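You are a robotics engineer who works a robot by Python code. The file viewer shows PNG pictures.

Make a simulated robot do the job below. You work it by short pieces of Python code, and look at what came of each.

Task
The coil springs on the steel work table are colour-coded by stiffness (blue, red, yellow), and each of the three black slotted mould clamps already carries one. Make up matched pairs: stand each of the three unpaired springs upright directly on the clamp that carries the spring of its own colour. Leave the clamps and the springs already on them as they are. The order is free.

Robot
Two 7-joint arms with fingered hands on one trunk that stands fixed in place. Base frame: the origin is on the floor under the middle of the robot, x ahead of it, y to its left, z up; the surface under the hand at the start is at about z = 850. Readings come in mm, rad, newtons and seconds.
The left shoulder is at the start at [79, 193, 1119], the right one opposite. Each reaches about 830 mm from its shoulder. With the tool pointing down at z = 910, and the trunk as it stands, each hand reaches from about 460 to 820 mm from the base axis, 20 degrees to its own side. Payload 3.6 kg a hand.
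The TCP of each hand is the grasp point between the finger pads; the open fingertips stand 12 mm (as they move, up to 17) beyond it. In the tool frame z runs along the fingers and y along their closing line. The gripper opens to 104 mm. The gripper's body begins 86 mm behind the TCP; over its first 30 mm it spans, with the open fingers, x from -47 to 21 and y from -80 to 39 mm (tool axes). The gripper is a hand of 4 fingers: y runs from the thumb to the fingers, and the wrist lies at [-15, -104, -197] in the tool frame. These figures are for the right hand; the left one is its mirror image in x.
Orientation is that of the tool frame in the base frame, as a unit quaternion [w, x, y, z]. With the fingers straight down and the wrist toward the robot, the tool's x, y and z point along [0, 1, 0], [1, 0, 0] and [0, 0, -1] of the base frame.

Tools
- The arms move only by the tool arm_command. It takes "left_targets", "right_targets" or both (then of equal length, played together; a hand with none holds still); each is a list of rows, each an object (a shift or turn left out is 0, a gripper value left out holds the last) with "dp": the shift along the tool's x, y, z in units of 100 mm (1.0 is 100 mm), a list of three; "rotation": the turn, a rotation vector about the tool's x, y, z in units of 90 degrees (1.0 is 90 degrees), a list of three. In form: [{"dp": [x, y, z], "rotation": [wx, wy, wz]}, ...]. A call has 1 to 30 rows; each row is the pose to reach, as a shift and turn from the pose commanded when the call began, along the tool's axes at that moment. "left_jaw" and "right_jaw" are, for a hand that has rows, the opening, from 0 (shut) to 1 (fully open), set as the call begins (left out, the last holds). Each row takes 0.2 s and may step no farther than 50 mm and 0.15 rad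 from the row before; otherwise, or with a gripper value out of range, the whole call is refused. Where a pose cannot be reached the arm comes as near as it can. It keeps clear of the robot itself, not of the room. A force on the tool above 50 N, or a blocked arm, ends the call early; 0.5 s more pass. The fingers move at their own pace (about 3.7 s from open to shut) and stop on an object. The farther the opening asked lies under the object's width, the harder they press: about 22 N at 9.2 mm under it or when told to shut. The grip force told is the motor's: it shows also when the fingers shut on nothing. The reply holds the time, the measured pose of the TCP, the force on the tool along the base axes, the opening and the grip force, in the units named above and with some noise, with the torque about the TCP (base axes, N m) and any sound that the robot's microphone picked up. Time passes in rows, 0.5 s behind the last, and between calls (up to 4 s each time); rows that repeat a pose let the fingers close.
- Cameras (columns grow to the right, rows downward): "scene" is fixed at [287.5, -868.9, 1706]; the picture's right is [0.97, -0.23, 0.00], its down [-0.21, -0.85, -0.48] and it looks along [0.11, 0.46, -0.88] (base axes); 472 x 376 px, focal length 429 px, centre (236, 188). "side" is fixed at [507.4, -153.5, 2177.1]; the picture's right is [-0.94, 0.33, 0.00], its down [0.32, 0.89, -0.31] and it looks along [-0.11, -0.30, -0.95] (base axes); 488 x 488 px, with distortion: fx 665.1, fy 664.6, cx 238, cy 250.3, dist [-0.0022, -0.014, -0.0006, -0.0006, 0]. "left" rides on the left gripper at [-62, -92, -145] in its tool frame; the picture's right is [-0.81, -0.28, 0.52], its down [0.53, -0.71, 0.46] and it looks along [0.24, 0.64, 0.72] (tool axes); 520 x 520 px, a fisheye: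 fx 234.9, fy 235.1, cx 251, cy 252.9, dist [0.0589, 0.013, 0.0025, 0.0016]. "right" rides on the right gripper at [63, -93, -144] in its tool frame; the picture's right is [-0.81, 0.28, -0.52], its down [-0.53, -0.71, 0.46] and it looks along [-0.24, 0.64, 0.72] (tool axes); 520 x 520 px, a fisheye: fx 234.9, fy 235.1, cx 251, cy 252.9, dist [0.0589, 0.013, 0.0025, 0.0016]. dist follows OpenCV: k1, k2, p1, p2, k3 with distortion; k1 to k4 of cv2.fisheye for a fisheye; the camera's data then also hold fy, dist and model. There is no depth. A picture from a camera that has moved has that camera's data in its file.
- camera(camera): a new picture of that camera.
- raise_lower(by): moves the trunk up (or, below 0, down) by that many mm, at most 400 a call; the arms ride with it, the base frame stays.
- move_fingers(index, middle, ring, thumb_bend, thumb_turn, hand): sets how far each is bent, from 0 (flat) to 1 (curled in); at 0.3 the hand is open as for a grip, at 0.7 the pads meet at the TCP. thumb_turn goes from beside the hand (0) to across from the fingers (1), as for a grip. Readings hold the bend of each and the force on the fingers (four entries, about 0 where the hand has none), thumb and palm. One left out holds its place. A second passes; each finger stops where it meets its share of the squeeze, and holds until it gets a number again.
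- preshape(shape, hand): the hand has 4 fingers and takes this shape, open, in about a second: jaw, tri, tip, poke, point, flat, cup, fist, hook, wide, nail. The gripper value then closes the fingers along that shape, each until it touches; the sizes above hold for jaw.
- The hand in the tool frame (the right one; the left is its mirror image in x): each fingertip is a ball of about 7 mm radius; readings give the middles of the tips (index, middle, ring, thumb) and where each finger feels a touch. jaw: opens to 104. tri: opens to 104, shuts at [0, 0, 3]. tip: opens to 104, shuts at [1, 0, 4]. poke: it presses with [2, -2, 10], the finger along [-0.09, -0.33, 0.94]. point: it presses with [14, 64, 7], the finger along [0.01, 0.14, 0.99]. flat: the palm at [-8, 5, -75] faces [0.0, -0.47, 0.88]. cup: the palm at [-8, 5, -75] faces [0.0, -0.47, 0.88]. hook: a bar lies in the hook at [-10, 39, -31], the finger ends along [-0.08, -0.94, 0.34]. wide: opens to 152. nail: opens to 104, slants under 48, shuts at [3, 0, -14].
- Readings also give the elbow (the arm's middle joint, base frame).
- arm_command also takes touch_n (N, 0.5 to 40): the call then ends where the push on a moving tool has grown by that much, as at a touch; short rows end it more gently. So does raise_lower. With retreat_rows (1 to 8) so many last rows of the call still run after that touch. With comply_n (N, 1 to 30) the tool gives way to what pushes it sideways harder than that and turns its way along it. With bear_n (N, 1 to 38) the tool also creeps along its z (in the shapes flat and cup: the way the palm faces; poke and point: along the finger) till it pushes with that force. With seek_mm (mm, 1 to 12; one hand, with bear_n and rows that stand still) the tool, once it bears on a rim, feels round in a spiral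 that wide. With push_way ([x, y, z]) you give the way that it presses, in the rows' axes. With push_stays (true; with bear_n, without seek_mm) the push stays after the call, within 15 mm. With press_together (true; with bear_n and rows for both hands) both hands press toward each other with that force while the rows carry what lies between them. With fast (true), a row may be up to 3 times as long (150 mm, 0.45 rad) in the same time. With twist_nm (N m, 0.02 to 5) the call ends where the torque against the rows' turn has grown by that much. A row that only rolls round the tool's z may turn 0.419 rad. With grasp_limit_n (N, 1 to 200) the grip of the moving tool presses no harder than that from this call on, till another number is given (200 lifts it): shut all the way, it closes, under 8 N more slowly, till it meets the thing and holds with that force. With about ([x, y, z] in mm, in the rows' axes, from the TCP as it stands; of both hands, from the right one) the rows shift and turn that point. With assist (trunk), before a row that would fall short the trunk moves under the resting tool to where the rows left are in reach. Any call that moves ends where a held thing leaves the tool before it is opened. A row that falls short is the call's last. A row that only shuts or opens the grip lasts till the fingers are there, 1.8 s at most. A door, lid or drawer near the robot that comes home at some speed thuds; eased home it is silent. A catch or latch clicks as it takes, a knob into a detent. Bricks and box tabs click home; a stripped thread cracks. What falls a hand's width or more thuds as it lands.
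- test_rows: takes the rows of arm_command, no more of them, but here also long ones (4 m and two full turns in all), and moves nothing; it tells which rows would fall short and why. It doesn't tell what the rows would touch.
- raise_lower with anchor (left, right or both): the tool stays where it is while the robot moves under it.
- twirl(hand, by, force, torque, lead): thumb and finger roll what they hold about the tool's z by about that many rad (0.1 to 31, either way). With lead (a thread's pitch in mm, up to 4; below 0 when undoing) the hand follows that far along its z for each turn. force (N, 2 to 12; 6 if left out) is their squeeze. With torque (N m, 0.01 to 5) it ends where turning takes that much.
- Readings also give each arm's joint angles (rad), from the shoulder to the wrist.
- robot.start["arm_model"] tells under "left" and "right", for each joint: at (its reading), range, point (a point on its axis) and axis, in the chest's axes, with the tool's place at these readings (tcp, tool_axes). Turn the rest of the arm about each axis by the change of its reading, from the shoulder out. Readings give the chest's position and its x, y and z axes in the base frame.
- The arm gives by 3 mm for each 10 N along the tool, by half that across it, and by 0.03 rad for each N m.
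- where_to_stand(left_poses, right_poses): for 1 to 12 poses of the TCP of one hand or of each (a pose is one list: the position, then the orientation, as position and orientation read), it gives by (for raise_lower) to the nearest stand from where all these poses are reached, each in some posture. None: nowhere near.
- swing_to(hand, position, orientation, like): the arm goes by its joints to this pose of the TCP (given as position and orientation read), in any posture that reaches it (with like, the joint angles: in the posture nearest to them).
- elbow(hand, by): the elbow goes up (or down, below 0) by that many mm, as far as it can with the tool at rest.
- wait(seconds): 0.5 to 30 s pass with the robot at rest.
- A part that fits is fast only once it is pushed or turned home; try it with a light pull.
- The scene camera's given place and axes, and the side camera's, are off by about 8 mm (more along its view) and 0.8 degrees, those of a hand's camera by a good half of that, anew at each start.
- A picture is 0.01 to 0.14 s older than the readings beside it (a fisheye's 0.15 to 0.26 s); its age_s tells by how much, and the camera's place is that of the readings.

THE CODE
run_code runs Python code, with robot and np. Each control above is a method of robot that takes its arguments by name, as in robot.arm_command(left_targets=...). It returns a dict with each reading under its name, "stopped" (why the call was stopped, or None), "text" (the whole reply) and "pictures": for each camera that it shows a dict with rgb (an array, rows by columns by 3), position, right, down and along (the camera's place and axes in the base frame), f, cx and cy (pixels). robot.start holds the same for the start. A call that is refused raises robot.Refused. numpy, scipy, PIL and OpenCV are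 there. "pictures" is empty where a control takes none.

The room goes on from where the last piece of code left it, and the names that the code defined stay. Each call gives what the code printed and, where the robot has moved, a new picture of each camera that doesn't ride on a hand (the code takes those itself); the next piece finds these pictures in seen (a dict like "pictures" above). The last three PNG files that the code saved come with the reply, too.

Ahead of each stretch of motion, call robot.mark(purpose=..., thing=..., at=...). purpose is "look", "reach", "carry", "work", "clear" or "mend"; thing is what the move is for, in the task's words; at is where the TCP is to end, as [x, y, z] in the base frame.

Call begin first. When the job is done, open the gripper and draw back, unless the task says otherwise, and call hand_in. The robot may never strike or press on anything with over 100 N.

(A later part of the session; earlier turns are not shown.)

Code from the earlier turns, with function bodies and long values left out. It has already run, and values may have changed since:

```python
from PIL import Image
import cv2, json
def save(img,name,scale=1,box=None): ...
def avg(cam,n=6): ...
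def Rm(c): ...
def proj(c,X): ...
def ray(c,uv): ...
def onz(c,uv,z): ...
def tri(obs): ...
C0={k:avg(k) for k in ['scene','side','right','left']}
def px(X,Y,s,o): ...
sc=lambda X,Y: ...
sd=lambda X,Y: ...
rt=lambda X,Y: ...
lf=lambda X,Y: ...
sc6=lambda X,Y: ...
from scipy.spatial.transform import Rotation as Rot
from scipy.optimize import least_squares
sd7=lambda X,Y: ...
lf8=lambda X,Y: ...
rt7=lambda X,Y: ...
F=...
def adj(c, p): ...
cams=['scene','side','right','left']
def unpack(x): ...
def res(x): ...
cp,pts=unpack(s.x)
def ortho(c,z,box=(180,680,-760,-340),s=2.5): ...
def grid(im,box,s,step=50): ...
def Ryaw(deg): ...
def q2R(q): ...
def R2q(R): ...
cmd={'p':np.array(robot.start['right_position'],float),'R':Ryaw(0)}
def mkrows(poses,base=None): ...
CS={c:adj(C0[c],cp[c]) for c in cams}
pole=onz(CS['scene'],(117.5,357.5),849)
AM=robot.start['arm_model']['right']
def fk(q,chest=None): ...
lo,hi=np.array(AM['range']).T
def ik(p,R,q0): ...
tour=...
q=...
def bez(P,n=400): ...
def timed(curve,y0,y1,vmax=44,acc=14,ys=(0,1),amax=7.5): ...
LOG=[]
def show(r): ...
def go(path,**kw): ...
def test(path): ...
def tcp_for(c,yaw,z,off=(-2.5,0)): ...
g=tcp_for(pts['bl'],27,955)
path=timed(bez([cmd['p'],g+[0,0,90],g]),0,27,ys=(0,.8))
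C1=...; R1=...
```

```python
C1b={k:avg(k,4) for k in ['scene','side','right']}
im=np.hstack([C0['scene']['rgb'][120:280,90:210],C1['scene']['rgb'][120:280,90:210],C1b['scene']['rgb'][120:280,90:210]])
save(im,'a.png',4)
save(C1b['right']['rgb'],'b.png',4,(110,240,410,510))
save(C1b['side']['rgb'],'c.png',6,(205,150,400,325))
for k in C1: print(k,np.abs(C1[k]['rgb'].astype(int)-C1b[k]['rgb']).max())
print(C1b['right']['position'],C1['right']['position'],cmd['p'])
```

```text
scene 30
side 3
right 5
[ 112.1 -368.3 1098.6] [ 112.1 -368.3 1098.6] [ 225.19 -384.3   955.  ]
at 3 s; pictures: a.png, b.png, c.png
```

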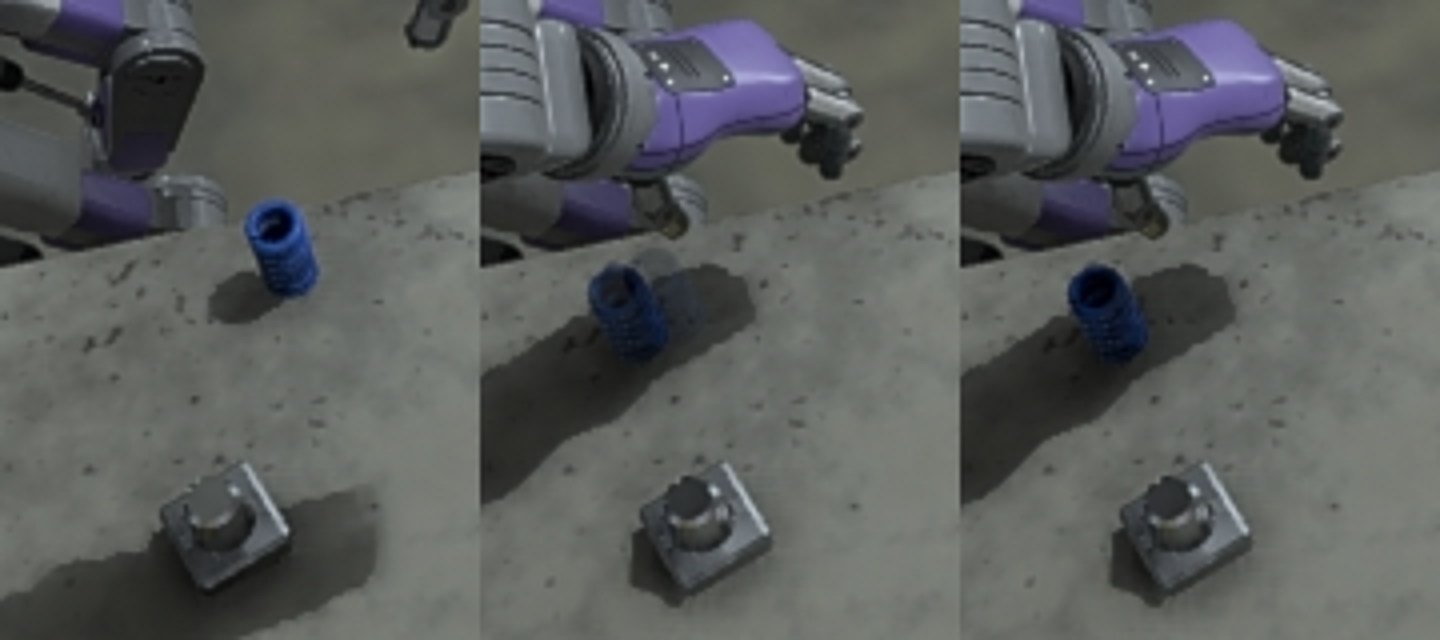

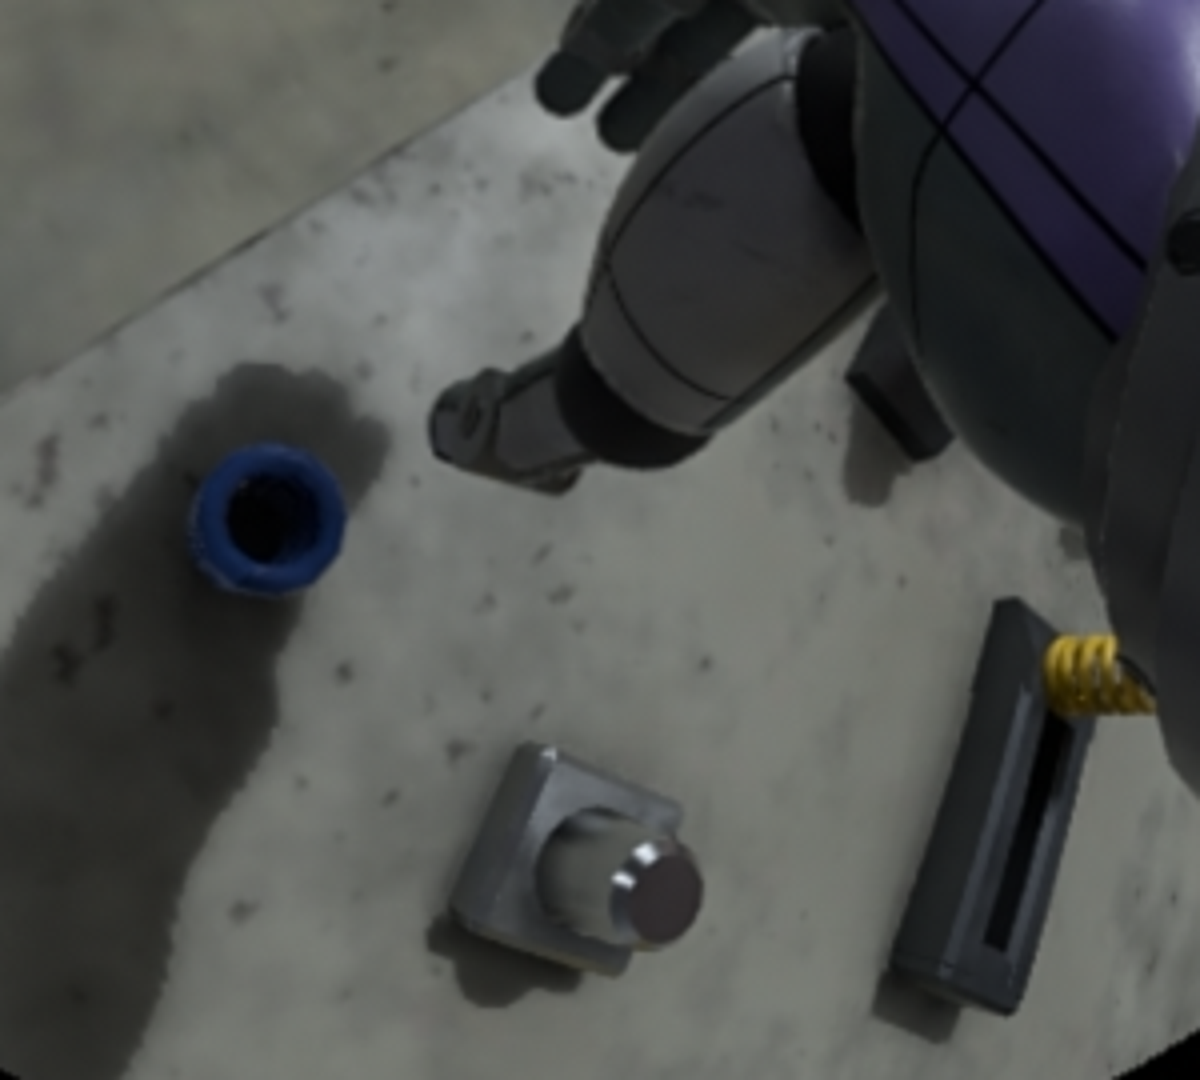

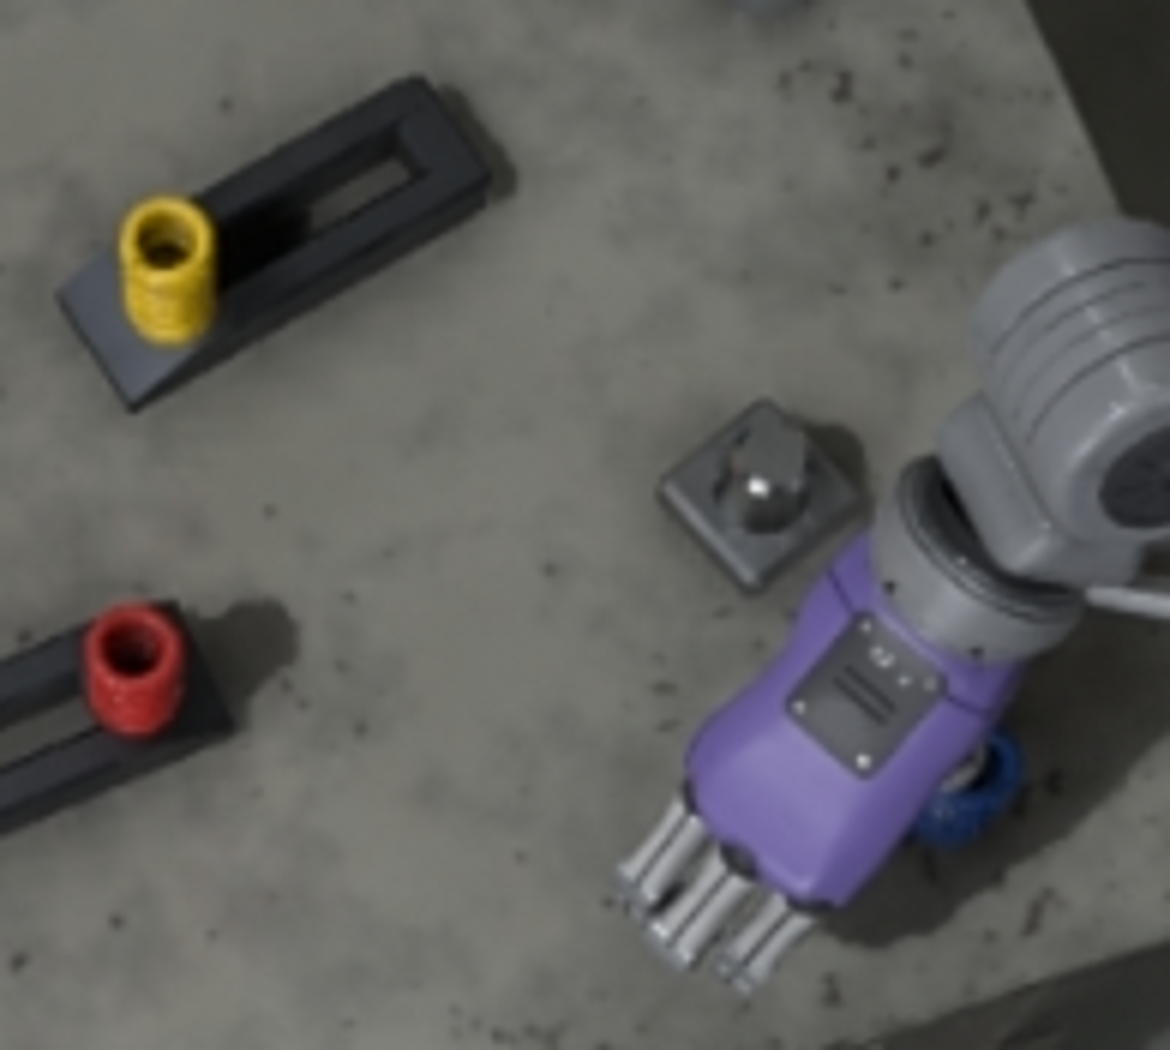

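```python
V={'scene':('scene',C0['scene']),'side':('side',C1b['side']),'right':('right',C0['right']),'left':('left',C0['left']),'r1':('right',C1b['right'])}
r1=lambda X,Y:px(X,Y,4,(110,240)); sd6=lambda X,Y:px(X,Y,6,(205,150))
F['bl2']=('L',{'scene':px(1098-960,290,4,(90,120)),'r1':r1(272,518)})
F['y_s1'][1]['side']=sd6(428,172); F['y_s2'][1]['side']=sd6(401,118)
F['rc'][1]['side']=sd6(134,650)
F['pin']=('F',{'scene':px(1168-960,497,4,(90,120)),'r1':r1(662,899),'side':sd6(771,448),'right':rt(407,1003)})
P3={n:pts[n].copy() for n in pts}; P3['bl2']=onz(CS['scene'],F['bl2'][1]['scene'],905.5); P3['pin']=np.array([172,-530,900.])
CP={c:cp[c].copy() for c in cams}; VP={}; G=np.array([848.7,56.8,26.3])
def view(v): 
    c=adj(V[v][1],CP[V[v][0]])
    return adj(c,VP[v]) if v in VP else c
def hp(im):
    g=np.log(im.astype(np.float32).mean(2)+5); return cv2.GaussianBlur(g,(0,0),1.5)-cv2.GaussianBlur(g,(0,0),6)
BOX=(20,720,-860,-335)
def specks(views,ref='side',thr=.75):
    Z=G[0]; A=hp(ortho(view(ref),Z,BOX,1)); w=14; m=7; cnt={v:0 for v in views}
    O={v:hp(ortho(view(v),Z,BOX,1)) for v in views}
    for j in range(w+m,A.shape[0]-w-m-1,24):
        for i in range(w+m,A.shape[1]-w-m-1,24):
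            T=A[j-w:j+w+1,i-w:i+w+1]
            if np.abs(T).max()>.2 or T.std()<.006: continue
            gx,gy=np.gradient(T); ev=np.linalg.eigvalsh(np.cov(gx.ravel(),gy.ravel()))
            if ev[0]<.35*ev[1]: continue
            X=np.array([BOX[0]+i+.5,BOX[3]-j-.5,Z]); n='s%d_%d_%s'%(i,j,views[0]); ob={}
            for v in views:
                M=cv2.matchTemplate(O[v][j-w-m:j+w+m+1,i-w-m:i+w+m+1],T,cv2.TM_CCOEFF_NORMED)
                b,a=np.unravel_index(M.argmax(),M.shape)
                if M[b,a]<thr or min(a,b)==0 or max(a,b)==2*m: continue
                dx=a-m+.5*(M[b,a-1]-M[b,a+1])/(M[b,a-1]-2*M[b,a]+M[b,a+1]); dy=b-m+.5*(M[b-1,a]-M[b+1,a])/(M[b-1,a]-2*M[b,a]+M[b+1,a])
                ob[v]=proj(view(v),X+[dx,-dy,0])[0]; cnt[v]+=1
            if ob: ob[ref]=proj(view(ref),X)[0]; F[n]=('Z',ob); P3[n]=X
    print(cnt)
def BA():
    global G
    names=list(F); hv=[v for v in V if V[v][0] in('right','left')]
    idx={v:[i for i,n in enumerate(names) if v in F[n][1]] for v in V}; uv={v:np.array([F[names[i]][1][v] for i in idx[v]]) for v in V}
    cls=np.array([{'Z':[1,0,0],'L':[1,1,0],'C':[1,0,1],'T':[1,1,1],'F':[0,0,0]}[F[n][0]] for n in names],float); fr=np.where(cls.sum(1)==0)[0]
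    n0=24+6*len(hv); N=len(names)
    def un(x):
        z=cls@x[n0:n0+3]; z[fr]=x[n0+3+2*N:]
        return {c:x[6*i:6*i+6] for i,c in enumerate(cams)},{v:x[24+6*i:30+6*i] for i,v in enumerate(hv)},np.c_[x[n0+3:n0+3+2*N].reshape(-1,2),z]
    def f(x):
        a,b,X=un(x); r=[]
        for v in V:
            if not idx[v]: continue
            c=adj(V[v][1],a[V[v][0]])
            if v in b: c=adj(c,b[v])
            e=((proj(c,X[idx[v]])-uv[v])/.3).ravel(); r.append(np.sign(e)*np.sqrt(4*np.log1p(e*e/4)))
        for c in cams:
            s=1 if c in('scene','side') else .55
            r+= [a[c][:3]/(0.009*s),a[c][3:]/(np.array([6,6,10])*s)]
        for v in hv: r+=[b[v][:3]/.0015,b[v][3:]/.5]
        r.append([(x[n0]-850)/5]); return np.concatenate(r)
    x0=np.concatenate([CP[c] for c in cams]+[VP.get(v,np.zeros(6)) for v in hv]+[G]+[P3[n][:2] for n in names]+[[P3[names[i]][2] for i in fr]])
    s=least_squares(f,x0,x_scale='jac',max_nfev=60); a,b,X=un(s.x); CP.update(a); VP.update(b); G=s.x[n0:n0+3]
    for i,n in enumerate(names): P3[n]=X[i]
    sdv=np.sqrt(np.diag(np.linalg.pinv(s.jac.T@s.jac)))
    print('cost',s.cost,len(s.fun),'G',G,'sd',sdv[n0:n0+7])
    for c in cams: print(c,np.degrees(CP[c][:3]),CP[c][3:])
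    for c in hv: print(c,np.degrees(VP[c][:3]),VP[c][3:])
    for n in names:
        if n[0] not in 'sp' : print(n,P3[n],{v:np.round(proj(view(v),P3[n])[0]-u,1).tolist() for v,u in F[n][1].items()})
specks(['scene','right','left','r1']); BA()
```

```text
{'scene': 152, 'right': 160, 'left': 41, 'r1': 36}
cost 164.71343104363868 1397 G [847.18  57.29  26.93] sd [2.72 0.44 0.38 1.63 1.6  1.92 1.78]
scene [-0.12 -0.25  0.3 ] [-3.35  5.73  5.56]
side [-0.11 -0.22  0.03] [0.42 4.89 1.03]
right [ 0.01 -0.27  0.1 ] [ 7.2  -2.67  1.58]
left [ 0.18 -0.29  0.22] [-1.85  5.26 -0.27]
right [-0.01  0.   -0.  ] [0.07 0.02 0.15]
left [ 0.02 -0.03  0.02] [-0.04  0.12 -0.  ]
r1 [ 0.01 -0.03  0.01] [ 0.09 -0.08 -0.14]
bl [ 226.25 -385.31  904.48] {'scene': [-0.1, 0.6], 'side': [-0.1, 0.7], 'right': [-0.0, 0.1]}
yl [ 522.57 -407.76  904.48] {'scene': [0.1, -0.1], 'side': [0.3, 0.0], 'right': [-0.1, -0.3], 'left': [0.3, -0.3]}
rl [ 620.54 -471.71  904.48] {'scene': [0.1, 0.3], 'side': [0.2, 0.3], 'right': [-0.0, 0.1], 'left': [-0.1, -0.2]}
rc [ 401.79 -528.24  931.4 ] {'scene': [0.1, 0.1], 'side': [-0.1, -0.1], 'right': [-0.5, 0.1]}
bc [ 480.88 -650.84  931.4 ] {'scene': [0.0, -0.1], 'side': [0.0, -0.1]}
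yc [ 343.49 -661.48  931.4 ] {'scene': [0.0, -0.1], 'side': [0.0, 0.1], 'right': [0.2, 0.1]}
r_s1 [ 507.36 -515.54  874.11] {'scene': [-0.1, 0.3], 'side': [0.1, -0.0], 'right': [0.2, -0.0], 'left': [-0.6, 0.4]}
r_s2 [ 509.69 -535.94  874.11] {'scene': [-0.1, -0.2], 'side': [-0.1, 0.3], 'right': [0.5, 0.3], 'left': [0.1, 0.1]}
b_s1 [ 586.12 -631.25  874.11] {'scene': [-0.1, -0.1], 'side': [-0.1, -0.2]}
b_s2 [ 589.5  -651.76  874.11] {'scene': [0.1, 0.1], 'side': [0.1, 0.1]}
y_s1 [ 239.01 -678.48  874.11] {'scene': [0.6, -0.2], 'right': [0.3, 0.9], 'side': [0.2, 0.1]}
y_s2 [ 242.09 -701.26  874.11] {'scene': [-0.1, -0.0], 'right': [2.1, 1.4], 'side': [-0.3, 0.3]}
bl2 [ 152.94 -408.17  904.48] {'scene': [1.2, 0.1], 'r1': [-0.1, 17.5]}
at 3 s; pictures: none, as the robot has not moved
```

```python
for yaw in [27,35,45,55,65,75]:
    g=tcp_for(P3['bl2'],yaw,892)
    print(yaw,end=' '); test([(g+[0,0,60],yaw),(g,yaw)])
    q,e=ik(g,Ryaw(yaw),np.array(R1['right_joint angles'])); pt=fk(q)[0]; print('   ',q,round(e,1),pt[3],pt[5])
```

```text
27 2 right hand would fall short: row 1, 2 (row 1: joint 1, 2 at its end (1 is at the shoulder); short by 29.0 mm and 0.0 rad; another posture of the arm reaches the last pose; with assist the robot looks for a place from which the rows are in reach)
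    [ 1.3   2.57 -1.69  2.35  2.86 -0.51 -1.77] 16.5 [ -90.98 -386.43 1296.22] [  77.98 -475.01 1078.53]
35 2 right hand would fall short: row 1, 2 (row 1: joint 1, 2 at its end (1 is at the shoulder); short by 19.0 mm and 0.035 rad; another posture of the arm reaches the last pose; with assist the robot looks for a place from which the rows are in reach)
    [ 1.29  2.57 -1.66  2.33  2.86 -0.61 -1.87] 7.8 [ -87.62 -386.49 1299.33] [  80.28 -482.6  1084.03]
45 2 right hand would fall short: row 2 (row 2: joint 1, 2, 6 at its end (1 is at the shoulder); short by 56.0 mm and 0.0 rad; another posture of the arm reaches the last pose; with assist the robot looks for a place from which the rows are in reach)
    [ 1.53  2.57 -1.65  2.3   2.53 -0.82 -1.66] 0.1 [-126.17 -386.52 1253.58] [  87.98 -490.95 1089.21]
55 2 every row is in reach
    [ 2.1   2.55 -1.68  2.25  2.14 -1.3  -1.37] 0.0 [-162.7  -390.85 1120.34] [ 103.2  -500.92 1089.28]
65 2 every row is in reach
    [ 2.1   2.48 -1.68  2.22  2.16 -1.38 -1.49] 0.0 [-149.02 -406.45 1121.41] [ 120.06 -508.15 1089.28]
75 2 every row is in reach
    [ 2.09  2.42 -1.67  2.19  2.17 -1.45 -1.61] 0.0 [-134.52 -420.91 1123.93] [ 137.92 -512.34 1089.28]
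at 3 s; pictures: scene, side
```

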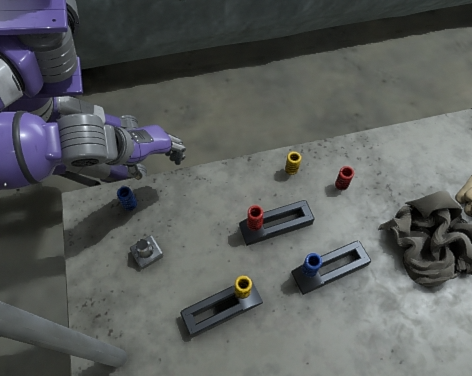

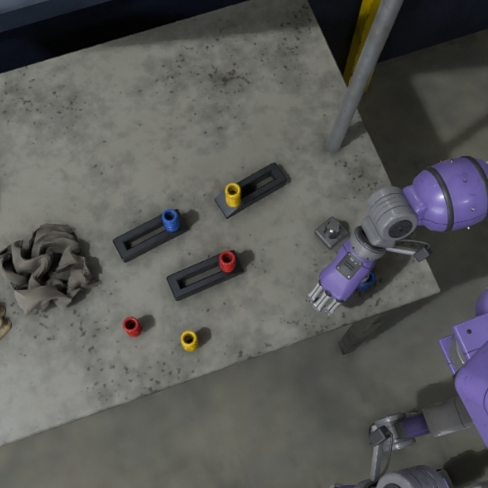

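```python
r=robot.wait(seconds=0.5); show(r)
C2={k:avg(k,4) for k in ['scene','side','right']}
print({k:C2[k]['age_s'] for k in C2})
im=np.hstack([C1b['scene']['rgb'][160:230,100:160],C2['scene']['rgb'][160:230,100:160]])
save(im,'a.png',10)
save(C2['right']['rgb'],'b.png',4,(110,240,410,510))
```

```text
t 3.5 stopped None pos [223.1, -383.9, 955.3] rot err deg [-0.16 -0.04 -0.18]
  contact_force [-0.8, 0.2, 0.1]
  moment [-0.02, 0.01, -0.02]
  finger_gap 62.9
  gripper_force 0.0
  bend [0.46, 0.46, 0.46, 0.46, 1.0]
  finger forces [0.0, 0.0, 0.0, 0.1, 0.0, 0.1]
  fingertips [[5.5, 38.2, 4.1], [-10.7, 38.0, 3.9], [-27.2, 39.1, -0.5], [-0.2, -39.2, 3.1]]
  joint angles [1.965, 2.492, -1.389, 2.445, 2.073, -0.979, -0.623]
  elbow [-149.3, -403.5, 1159.8]
  left_mean force [0.23, 0.11, 0.14]
  right_mean force [0.01, -0.31, 0.29]
{'scene': 0.099, 'side': 0.107, 'right': 0.219}
at 4 s; pictures: scene, side, a.png, b.png
```

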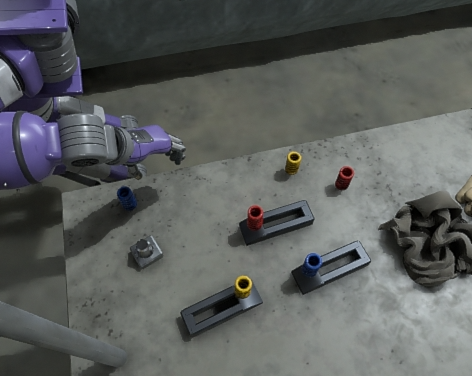

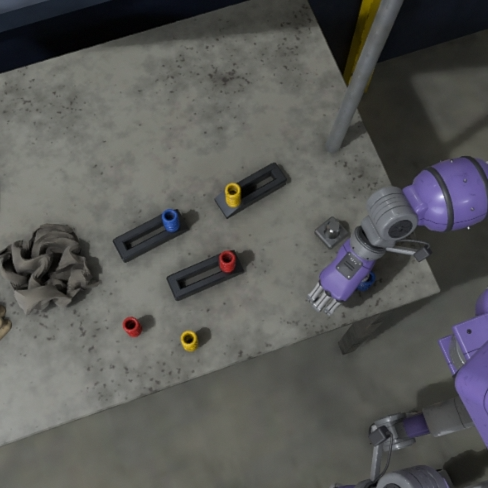

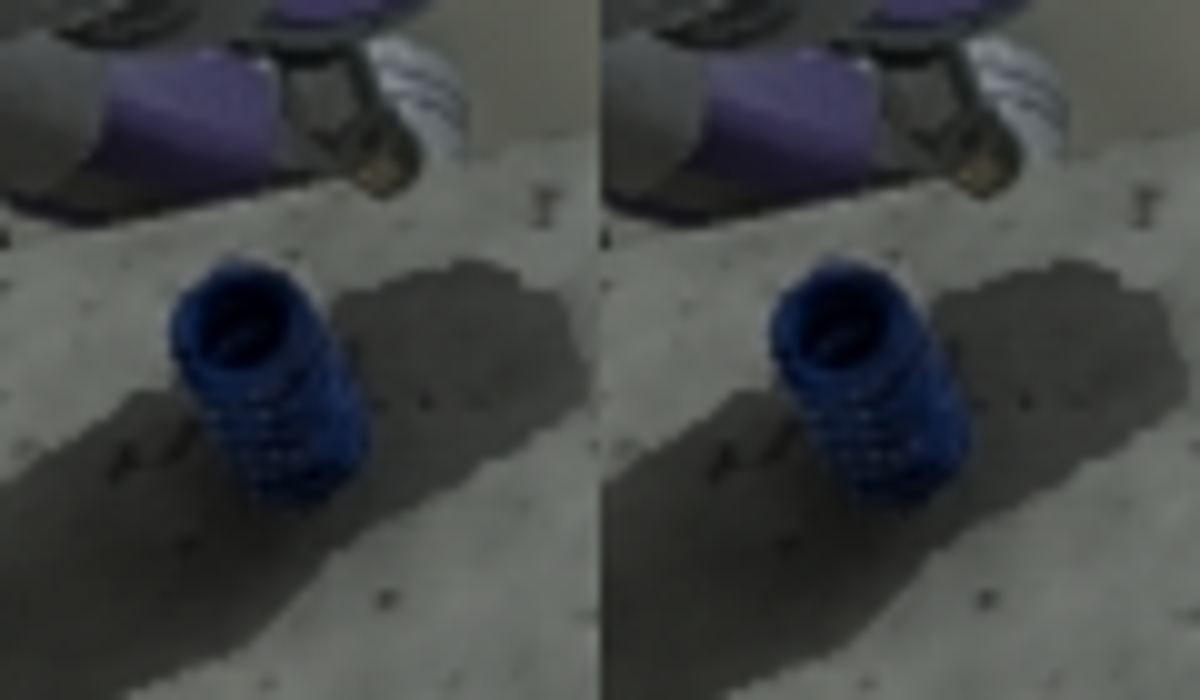

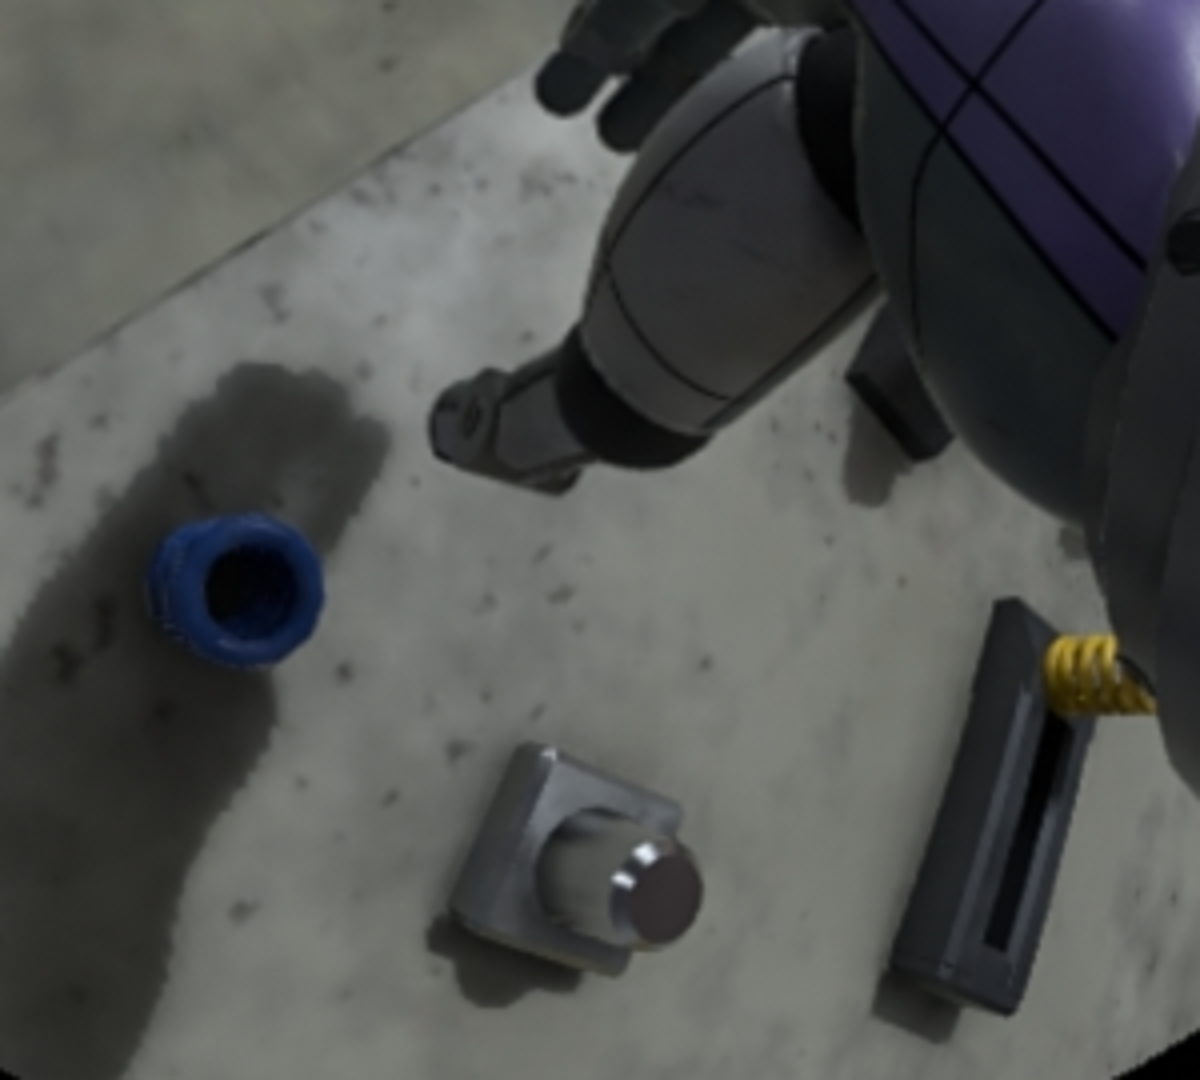

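```python
V['r1']=('right',C2['right'])
F['bl2']=('L',{'scene':px(843-600,326,10,(100,160)),'r1':r1(252,594)})
BA(); print(P3['pin'])
def circ(c,r,z,n=40):
    a=np.linspace(0,2*np.pi,n); return np.c_[c[0]+r*np.cos(a),c[1]+r*np.sin(a),np.full(n,z)]
def overlay(c,name,box,s,lines=(),points=(),gain=1.):
    im=np.array(Image.fromarray(c['rgb']).crop(box).resize(((box[2]-box[0])*s,(box[3]-box[1])*s),Image.BICUBIC))
    im=np.clip(255*(im/255.)**(1/gain),0,255).astype(np.uint8)
    for L in lines:
        u=((proj(c,L)-box[:2])*s).round().astype(np.int32); cv2.polylines(im,[u],False,(0,255,0),1,cv2.LINE_AA)
    for X,rad in points:
        u=((proj(c,X)[0]-box[:2])*s).round().astype(int); rr=int(rad/np.linalg.norm(X-c['position'])*c['f']*s)
        cv2.circle(im,tuple(map(int,u)),max(rr,2),(255,0,255),1,cv2.LINE_AA)
    if name: Image.fromarray(im).save(name)
    return im
def tipsW(r): return np.array(r['right_position'])+np.array(r['right_fingertips'])@q2R(r['right_orientation']).T
overlay(view('r1'),'a.png',(130,230,310,420),6,[circ(P3['bl2'],15.5,G[0]),circ(P3['bl2'],15.5,G[0]+G[1])],[(t,7) for t in tipsW(r)],1.5)
for rr,c in [(robot.start,C0['right']),(r,C2['right'])]:
    R=q2R(rr['right_orientation']); print(R.T@(c['position']-rr['right_position']), (Rm(c)@R).round(4).tolist())
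```

```text
cost 148.5776726926598 1397 G [847.41  56.9   27.02] sd [2.72 0.41 0.38 1.63 1.59 1.92 1.77]
scene [-0.11 -0.27  0.3 ] [-3.29  5.94  5.38]
side [-0.09 -0.22  0.03] [0.49 5.1  1.26]
right [-0.01 -0.28  0.1 ] [ 7.35 -2.53  1.46]
left [ 0.18 -0.28  0.21] [-1.66  5.32 -0.42]
right [ 0.    0.01 -0.01] [0.07 0.02 0.12]
left [ 0.02 -0.03  0.02] [-0.04  0.12 -0.  ]
r1 [-0.   -0.03  0.01] [ 0.1  -0.07 -0.11]
bl [ 225.96 -385.47  904.31] {'scene': [-0.1, 0.7], 'side': [-0.1, 0.7], 'right': [-0.0, 0.1]}
yl [ 522.37 -407.98  904.31] {'scene': [0.2, -0.0], 'side': [0.2, 0.0], 'right': [-0.1, -0.2], 'left': [0.2, -0.2]}
rl [ 620.33 -471.96  904.31] {'scene': [0.1, 0.4], 'side': [0.1, 0.3], 'right': [-0.0, 0.2], 'left': [-0.1, -0.1]}
rc [ 401.55 -528.38  931.33] {'scene': [0.1, 0.2], 'side': [-0.1, -0.1], 'right': [-0.6, 0.1]}
bc [ 480.64 -650.98  931.33] {'scene': [0.0, -0.1], 'side': [0.0, -0.1]}
yc [ 343.25 -661.67  931.33] {'scene': [0.0, -0.1], 'side': [-0.0, 0.1], 'right': [0.2, 0.1]}
r_s1 [ 507.03 -515.69  874.42] {'scene': [-0.1, 0.2], 'side': [0.1, -0.1], 'right': [0.2, -0.0], 'left': [-0.6, 0.4]}
r_s2 [ 509.37 -536.06  874.42] {'scene': [-0.1, -0.2], 'side': [-0.1, 0.3], 'right': [0.5, 0.3], 'left': [0.1, 0.1]}
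b_s1 [ 585.79 -631.39  874.42] {'scene': [-0.1, -0.2], 'side': [-0.1, -0.2]}
b_s2 [ 589.16 -651.89  874.42] {'scene': [0.1, 0.0], 'side': [0.1, 0.0]}
y_s1 [ 238.76 -678.61  874.42] {'scene': [0.6, -0.2], 'right': [0.3, 0.9], 'side': [0.3, 0.1]}
y_s2 [ 241.85 -701.42  874.42] {'scene': [-0.1, -0.0], 'right': [2.1, 1.4], 'side': [-0.3, 0.3]}
bl2 [ 149.17 -406.86  904.31] {'scene': [-0.3, -0.2], 'r1': [0.1, -0.0]}
[ 170.43 -529.98  899.67]
[  64.4  -93.5 -144.2] [[-0.8103, 0.2744, -0.5177], [-0.5326, -0.7136, 0.4553], [-0.2445, 0.6446, 0.7243]]
[  63.56  -92.03 -143.52] [[-0.8111, 0.2757, -0.5159], [-0.5318, -0.7145, 0.4543], [-0.2433, 0.643, 0.7263]]
at 4 s; pictures: a.png
```

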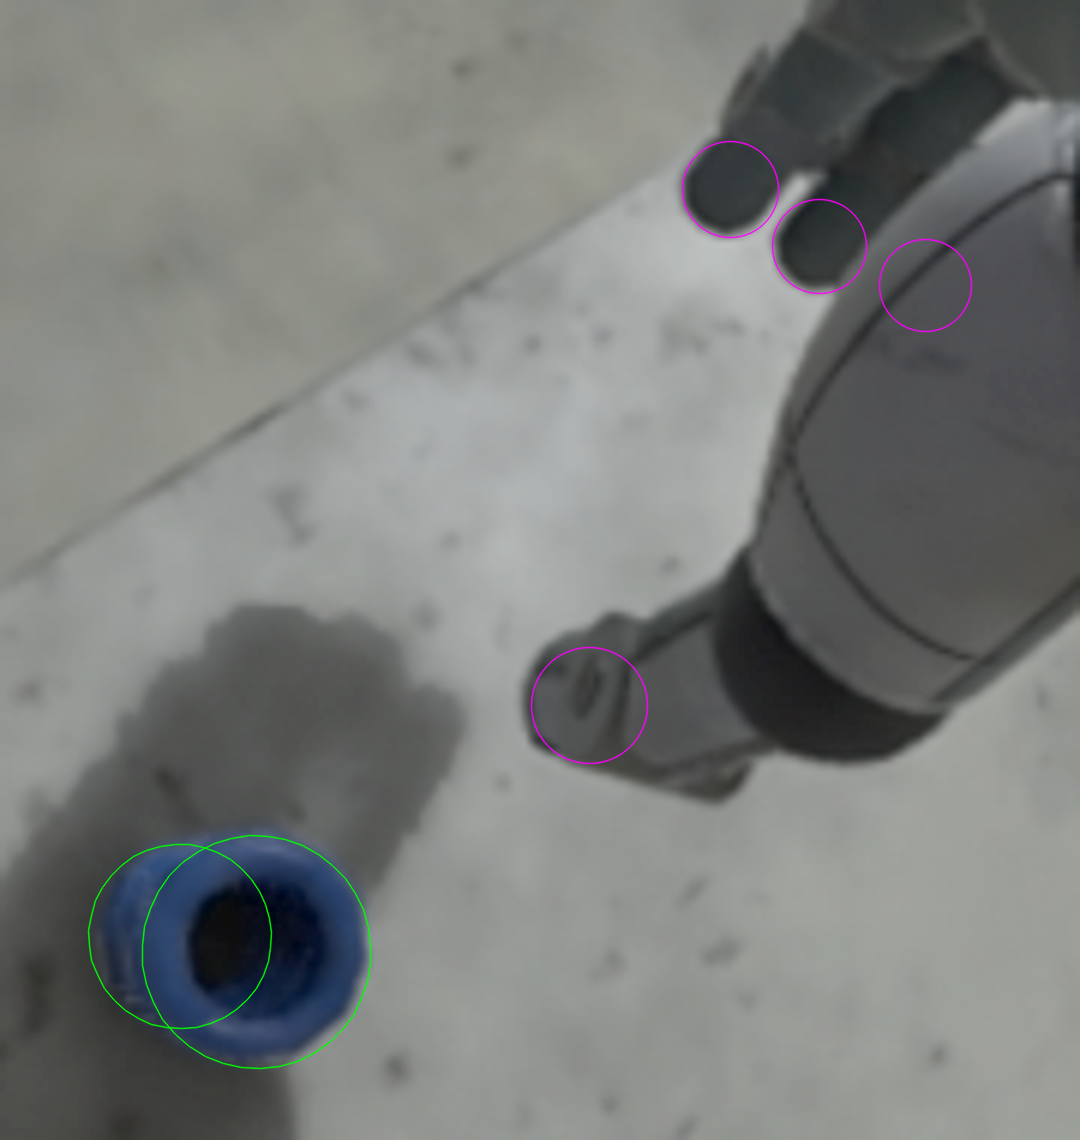

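```python
MR=Rm(C0['right'])@Ryaw(0); MT=np.array([63.4,-93,-144])
def toolpose(c):
    R=Rm(c).T@MR; return c['position']-R@MT,R
def hand(c): return adj(c,CP['right'])
print(toolpose(C2['right'])[0],cmd['p'])
g=tcp_for(P3['bl2'],62,890); up=g+[0,0,65]
path=timed(bez([cmd['p'],up,up,g]),27,62,vmax=22,acc=9,ys=(0,.6))
if test(path):
    robot.mark(purpose='reach',thing='unpaired blue spring',at=g.tolist())
    r=go(path,right_jaw=0.54)
    C3={k:avg(k,4) for k in ['right']}
    print(toolpose(C3['right'])[0],cmd['p'])
    overlay(hand(C3['right']),'a.png',(150,220,330,400),6,[circ(P3['bl2'],15,G[0]),circ(P3['bl2'],15,G[0]+G[1])],[(t,7) for t in tipsW(r)],1.5)
```

```text
[ 223.5  -383.27  954.5 ] [ 225.19 -384.3   955.  ]
11 every row is in reach
t 6.1 stopped None pos [145.5, -408.2, 890.9] rot err deg [-0.19  0.17 -0.13]
  contact_force [-0.2, -0.3, 0.0]
  moment [-0.02, 0.01, -0.02]
  finger_gap 56.7
  gripper_force 0.1
  bend [0.49, 0.49, 0.49, 0.47, 1.0]
  finger forces [0.0, 0.0, 0.0, 0.0, 0.1, 0.0]
  fingertips [[5.9, 35.4, 4.3], [-11.2, 35.5, 4.1], [-26.1, 35.4, 0.5], [-0.2, -35.4, 3.0]]
  joint angles [2.129, 2.515, -1.686, 2.231, 2.14, -1.379, -1.454]
  elbow [-156.9, -399.6, 1110.7]
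  right joints allow a turn about the tool's z of [0.175, -2.269]
[ 145.82 -407.49  890.36] [ 146.96 -405.69  890.  ]
at 6 s; pictures: scene, side, a.png
```

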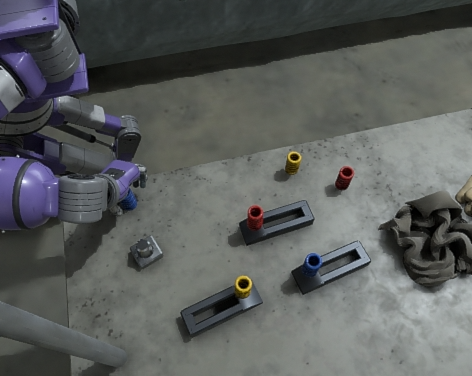

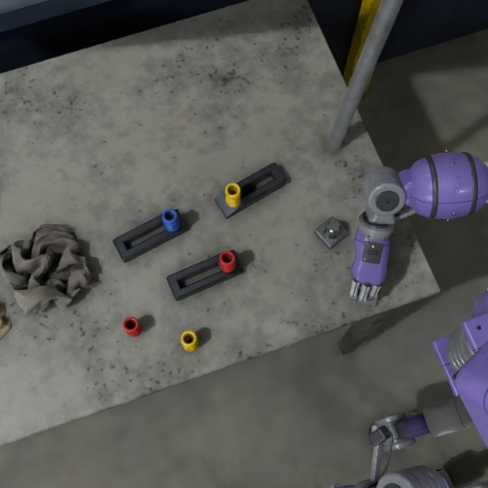

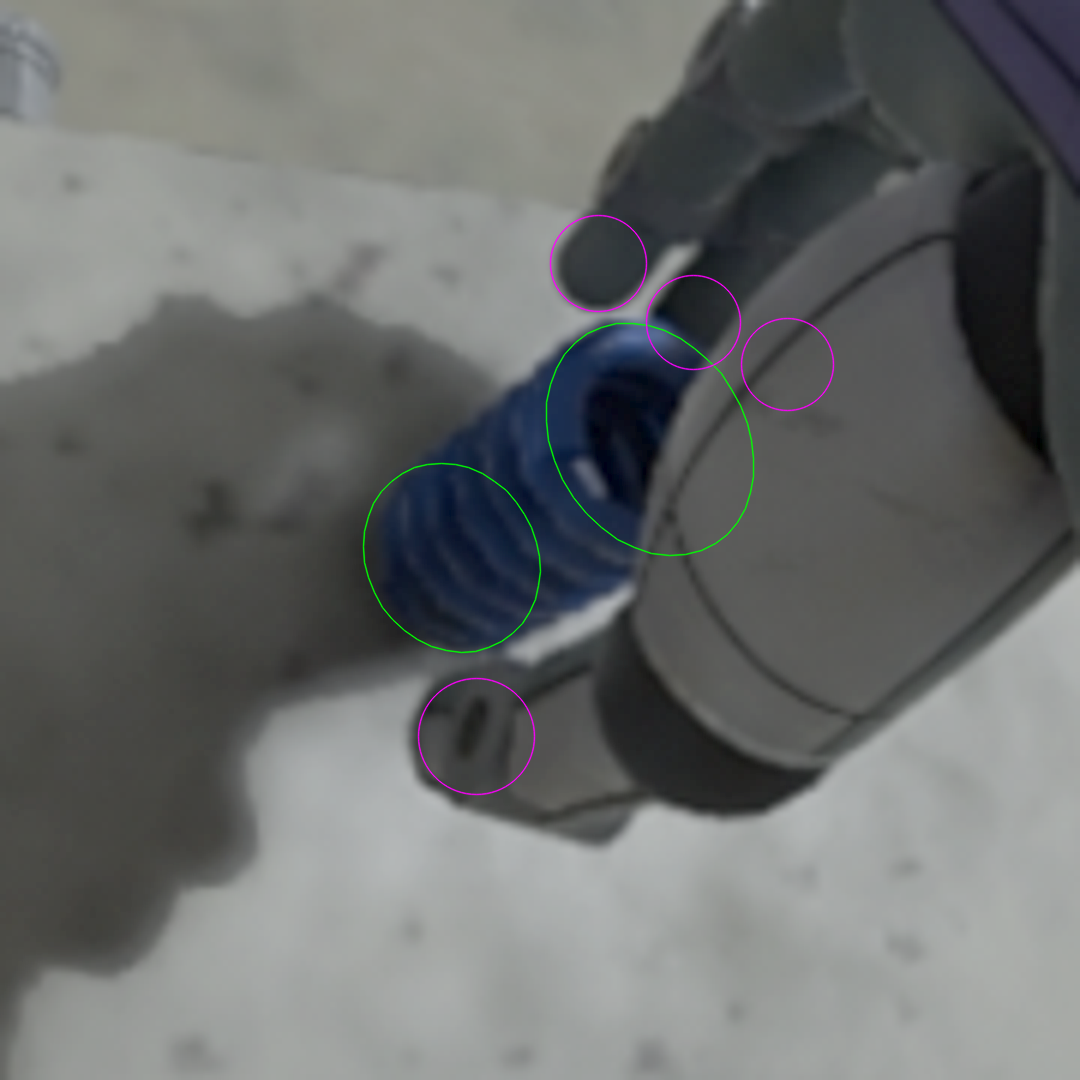

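```python
def hold(n=1): return [(cmd['p'].copy(),cmd['yaw'])]*n
r=go(hold(1),right_jaw=0.17,grasp_limit_n=12)
C4={k:avg(k,4) for k in ['right']}
print(toolpose(C4['right'])[0],cmd['p'])
overlay(hand(C4['right']),'a.png',(150,220,330,400),6,[circ(P3['bl2'],15,G[0]),circ(P3['bl2'],15,G[0]+G[1])],[(t,7) for t in tipsW(r)],1.5)
```

```text
t 7.6 stopped None pos [145.6, -408.3, 891.0] rot err deg [-0.19  0.17 -0.13]
  contact_force [-0.5, 0.7, 0.4]
  moment [0.03, 0.02, 0.03]
  finger_gap 22.3
  gripper_force 12.4
  bend [0.61, 0.61, 0.66, 0.6, 1.0]
  finger forces [6.9, 3.2, 0.1, 0.1, 10.3, 0.1]
  fingertips [[6.1, 18.3, 5.5], [-11.0, 18.7, 3.9], [-27.3, 11.9, -0.1], [0.3, -19.9, 3.2]]
  joint angles [2.129, 2.515, -1.686, 2.231, 2.14, -1.379, -1.452]
  elbow [-156.9, -399.6, 1110.7]
  left_mean force [0.03, 0.1, 0.01]
  right_mean force [0.1, 0.0, -0.02]
  right_touch [[3.8, 13.8, 4.1], [-9.5, 13.7, 3.8], None, [0.8, -15.1, 3.2]]
  right joints allow a turn about the tool's z of [0.175, -2.269]
[ 145.86 -407.53  890.38] [ 146.96 -405.69  890.  ]
at 8 s; pictures: scene, side, a.png
```

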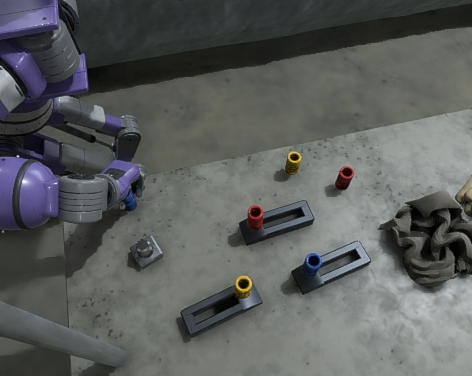

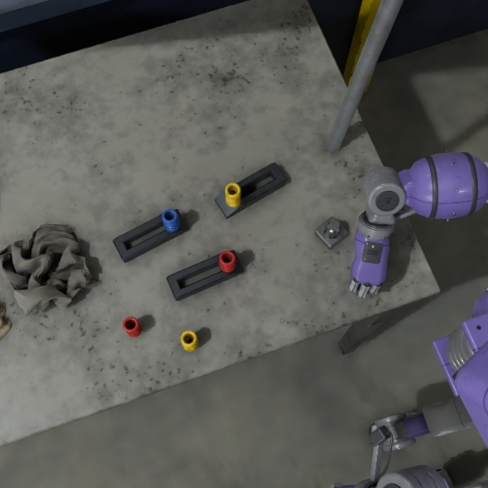

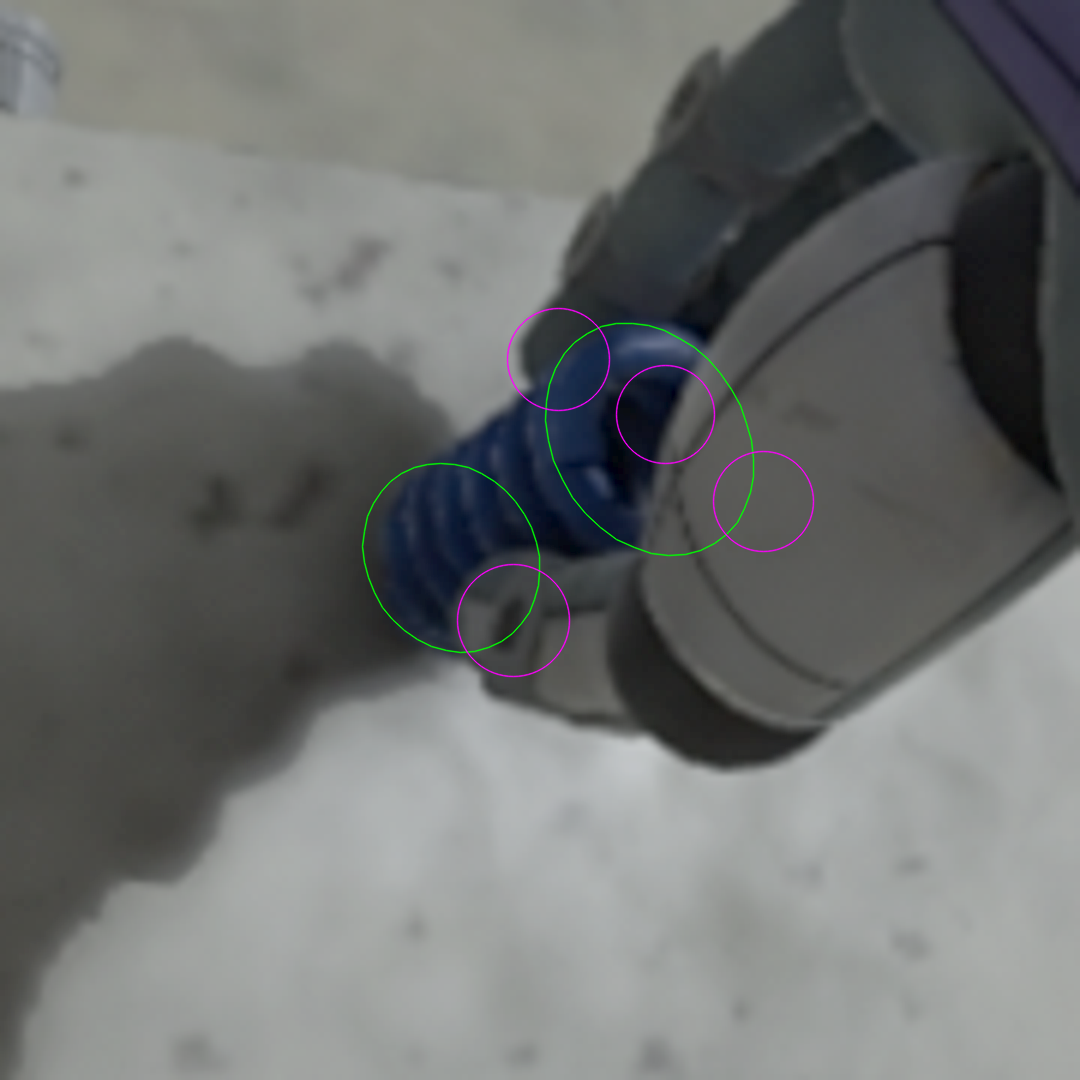

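```python
def seat(k,extra=1.0):
    m=(P3[k+'_s1']+P3[k+'_s2'])/2; u=m-P3[k+'c']; u[2]=0; u/=np.linalg.norm(u); return m+extra*u,u
def clearance(curve,below,obs,rad=50):
    out={}
    for n in obs:
        d=np.linalg.norm(curve[:,:2]-P3[n][:2],axis=1); m=d<rad+15
        out[n]=(round(float(d.min())), round(float((curve[m,2]-below-P3[n][2]).min())) if m.any() else None)
    print(out)
S,u=seat('b'); print(S,u)
g=tcp_for(S,-30,932,(-2.8,-.3)); a=cmd['p']
curve=bez([a,a+[0,0,110],a+[60,-30,150],g+[-90,50,130],g+[0,0,85],g])
clearance(curve,43,['rc','bc','yc','pin','yl','rl']); print(curve[:,2].max())
path=timed(curve,62,-30,vmax=42,acc=12,ys=(.1,.9))
if test(path):
    robot.mark(purpose='carry',thing='unpaired blue spring',at=[float(g[0]),float(g[1]),917.])
    r=go(path)
    C5={k:avg(k,4) for k in ['right','scene','side']}
    tp,tR=toolpose(C5['right']); print(tp,cmd['p'])
    cc=tp+tR@[-2.8,-.3,0]
    L=[circ(cc,15,tp[2]-43),circ(cc,15,tp[2]+14),circ(S,15,S[2]),np.array([P3['b_s1']-60*u,P3['b_s1'],P3['b_s2'],P3['b_s2']-60*u])]
    overlay(hand(C5['right']),'a.png',(150,230,350,430),6,L,[],1.6)
    overlay(adj(C5['scene'],CP['scene']),'b.png',(280,180,400,300),8,L,[],1.2)
```

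```text
[ 588.47 -641.55  874.42] [1.   0.09 0.  ]
{'rc': (9, 52), 'bc': (62, 36), 'yc': (136, None), 'pin': (100, None), 'yl': (172, None), 'rl': (162, None)}
1029.9679597670536
19 every row is in reach
t 11.9 stopped None pos [592.1, -639.8, 932.5] rot err deg [ 0.06 -0.1   0.16]
  contact_force [0.1, -0.1, -0.4]
  moment [-0.01, 0.01, 0.03]
  finger_gap 22.3
  gripper_force 10.2
  bend [0.62, 0.62, 0.67, 0.59, 1.0]
  finger forces [5.5, 2.6, 0.1, 0.1, 7.7, 0.0]
  fingertips [[4.9, 17.0, 4.0], [-10.3, 18.2, 4.0], [-27.3, 11.9, -0.1], [0.7, -22.7, 3.2]]
  joint angles [1.808, 1.056, -0.789, 0.717, 1.031, -1.129, 0.079]
  elbow [248.7, -451.1, 1086.5]
  right_touch [[2.7, 13.2, 3.6], [-9.3, 12.4, 4.6], None, [-1.3, -16.8, 2.6]]
  right joints allow a turn about the tool's z of [0.873, -0.175]
[ 592.2  -638.79  932.99] [ 590.13 -639.28  932.  ]
at 12 s; pictures: scene, side, a.png, b.png
```

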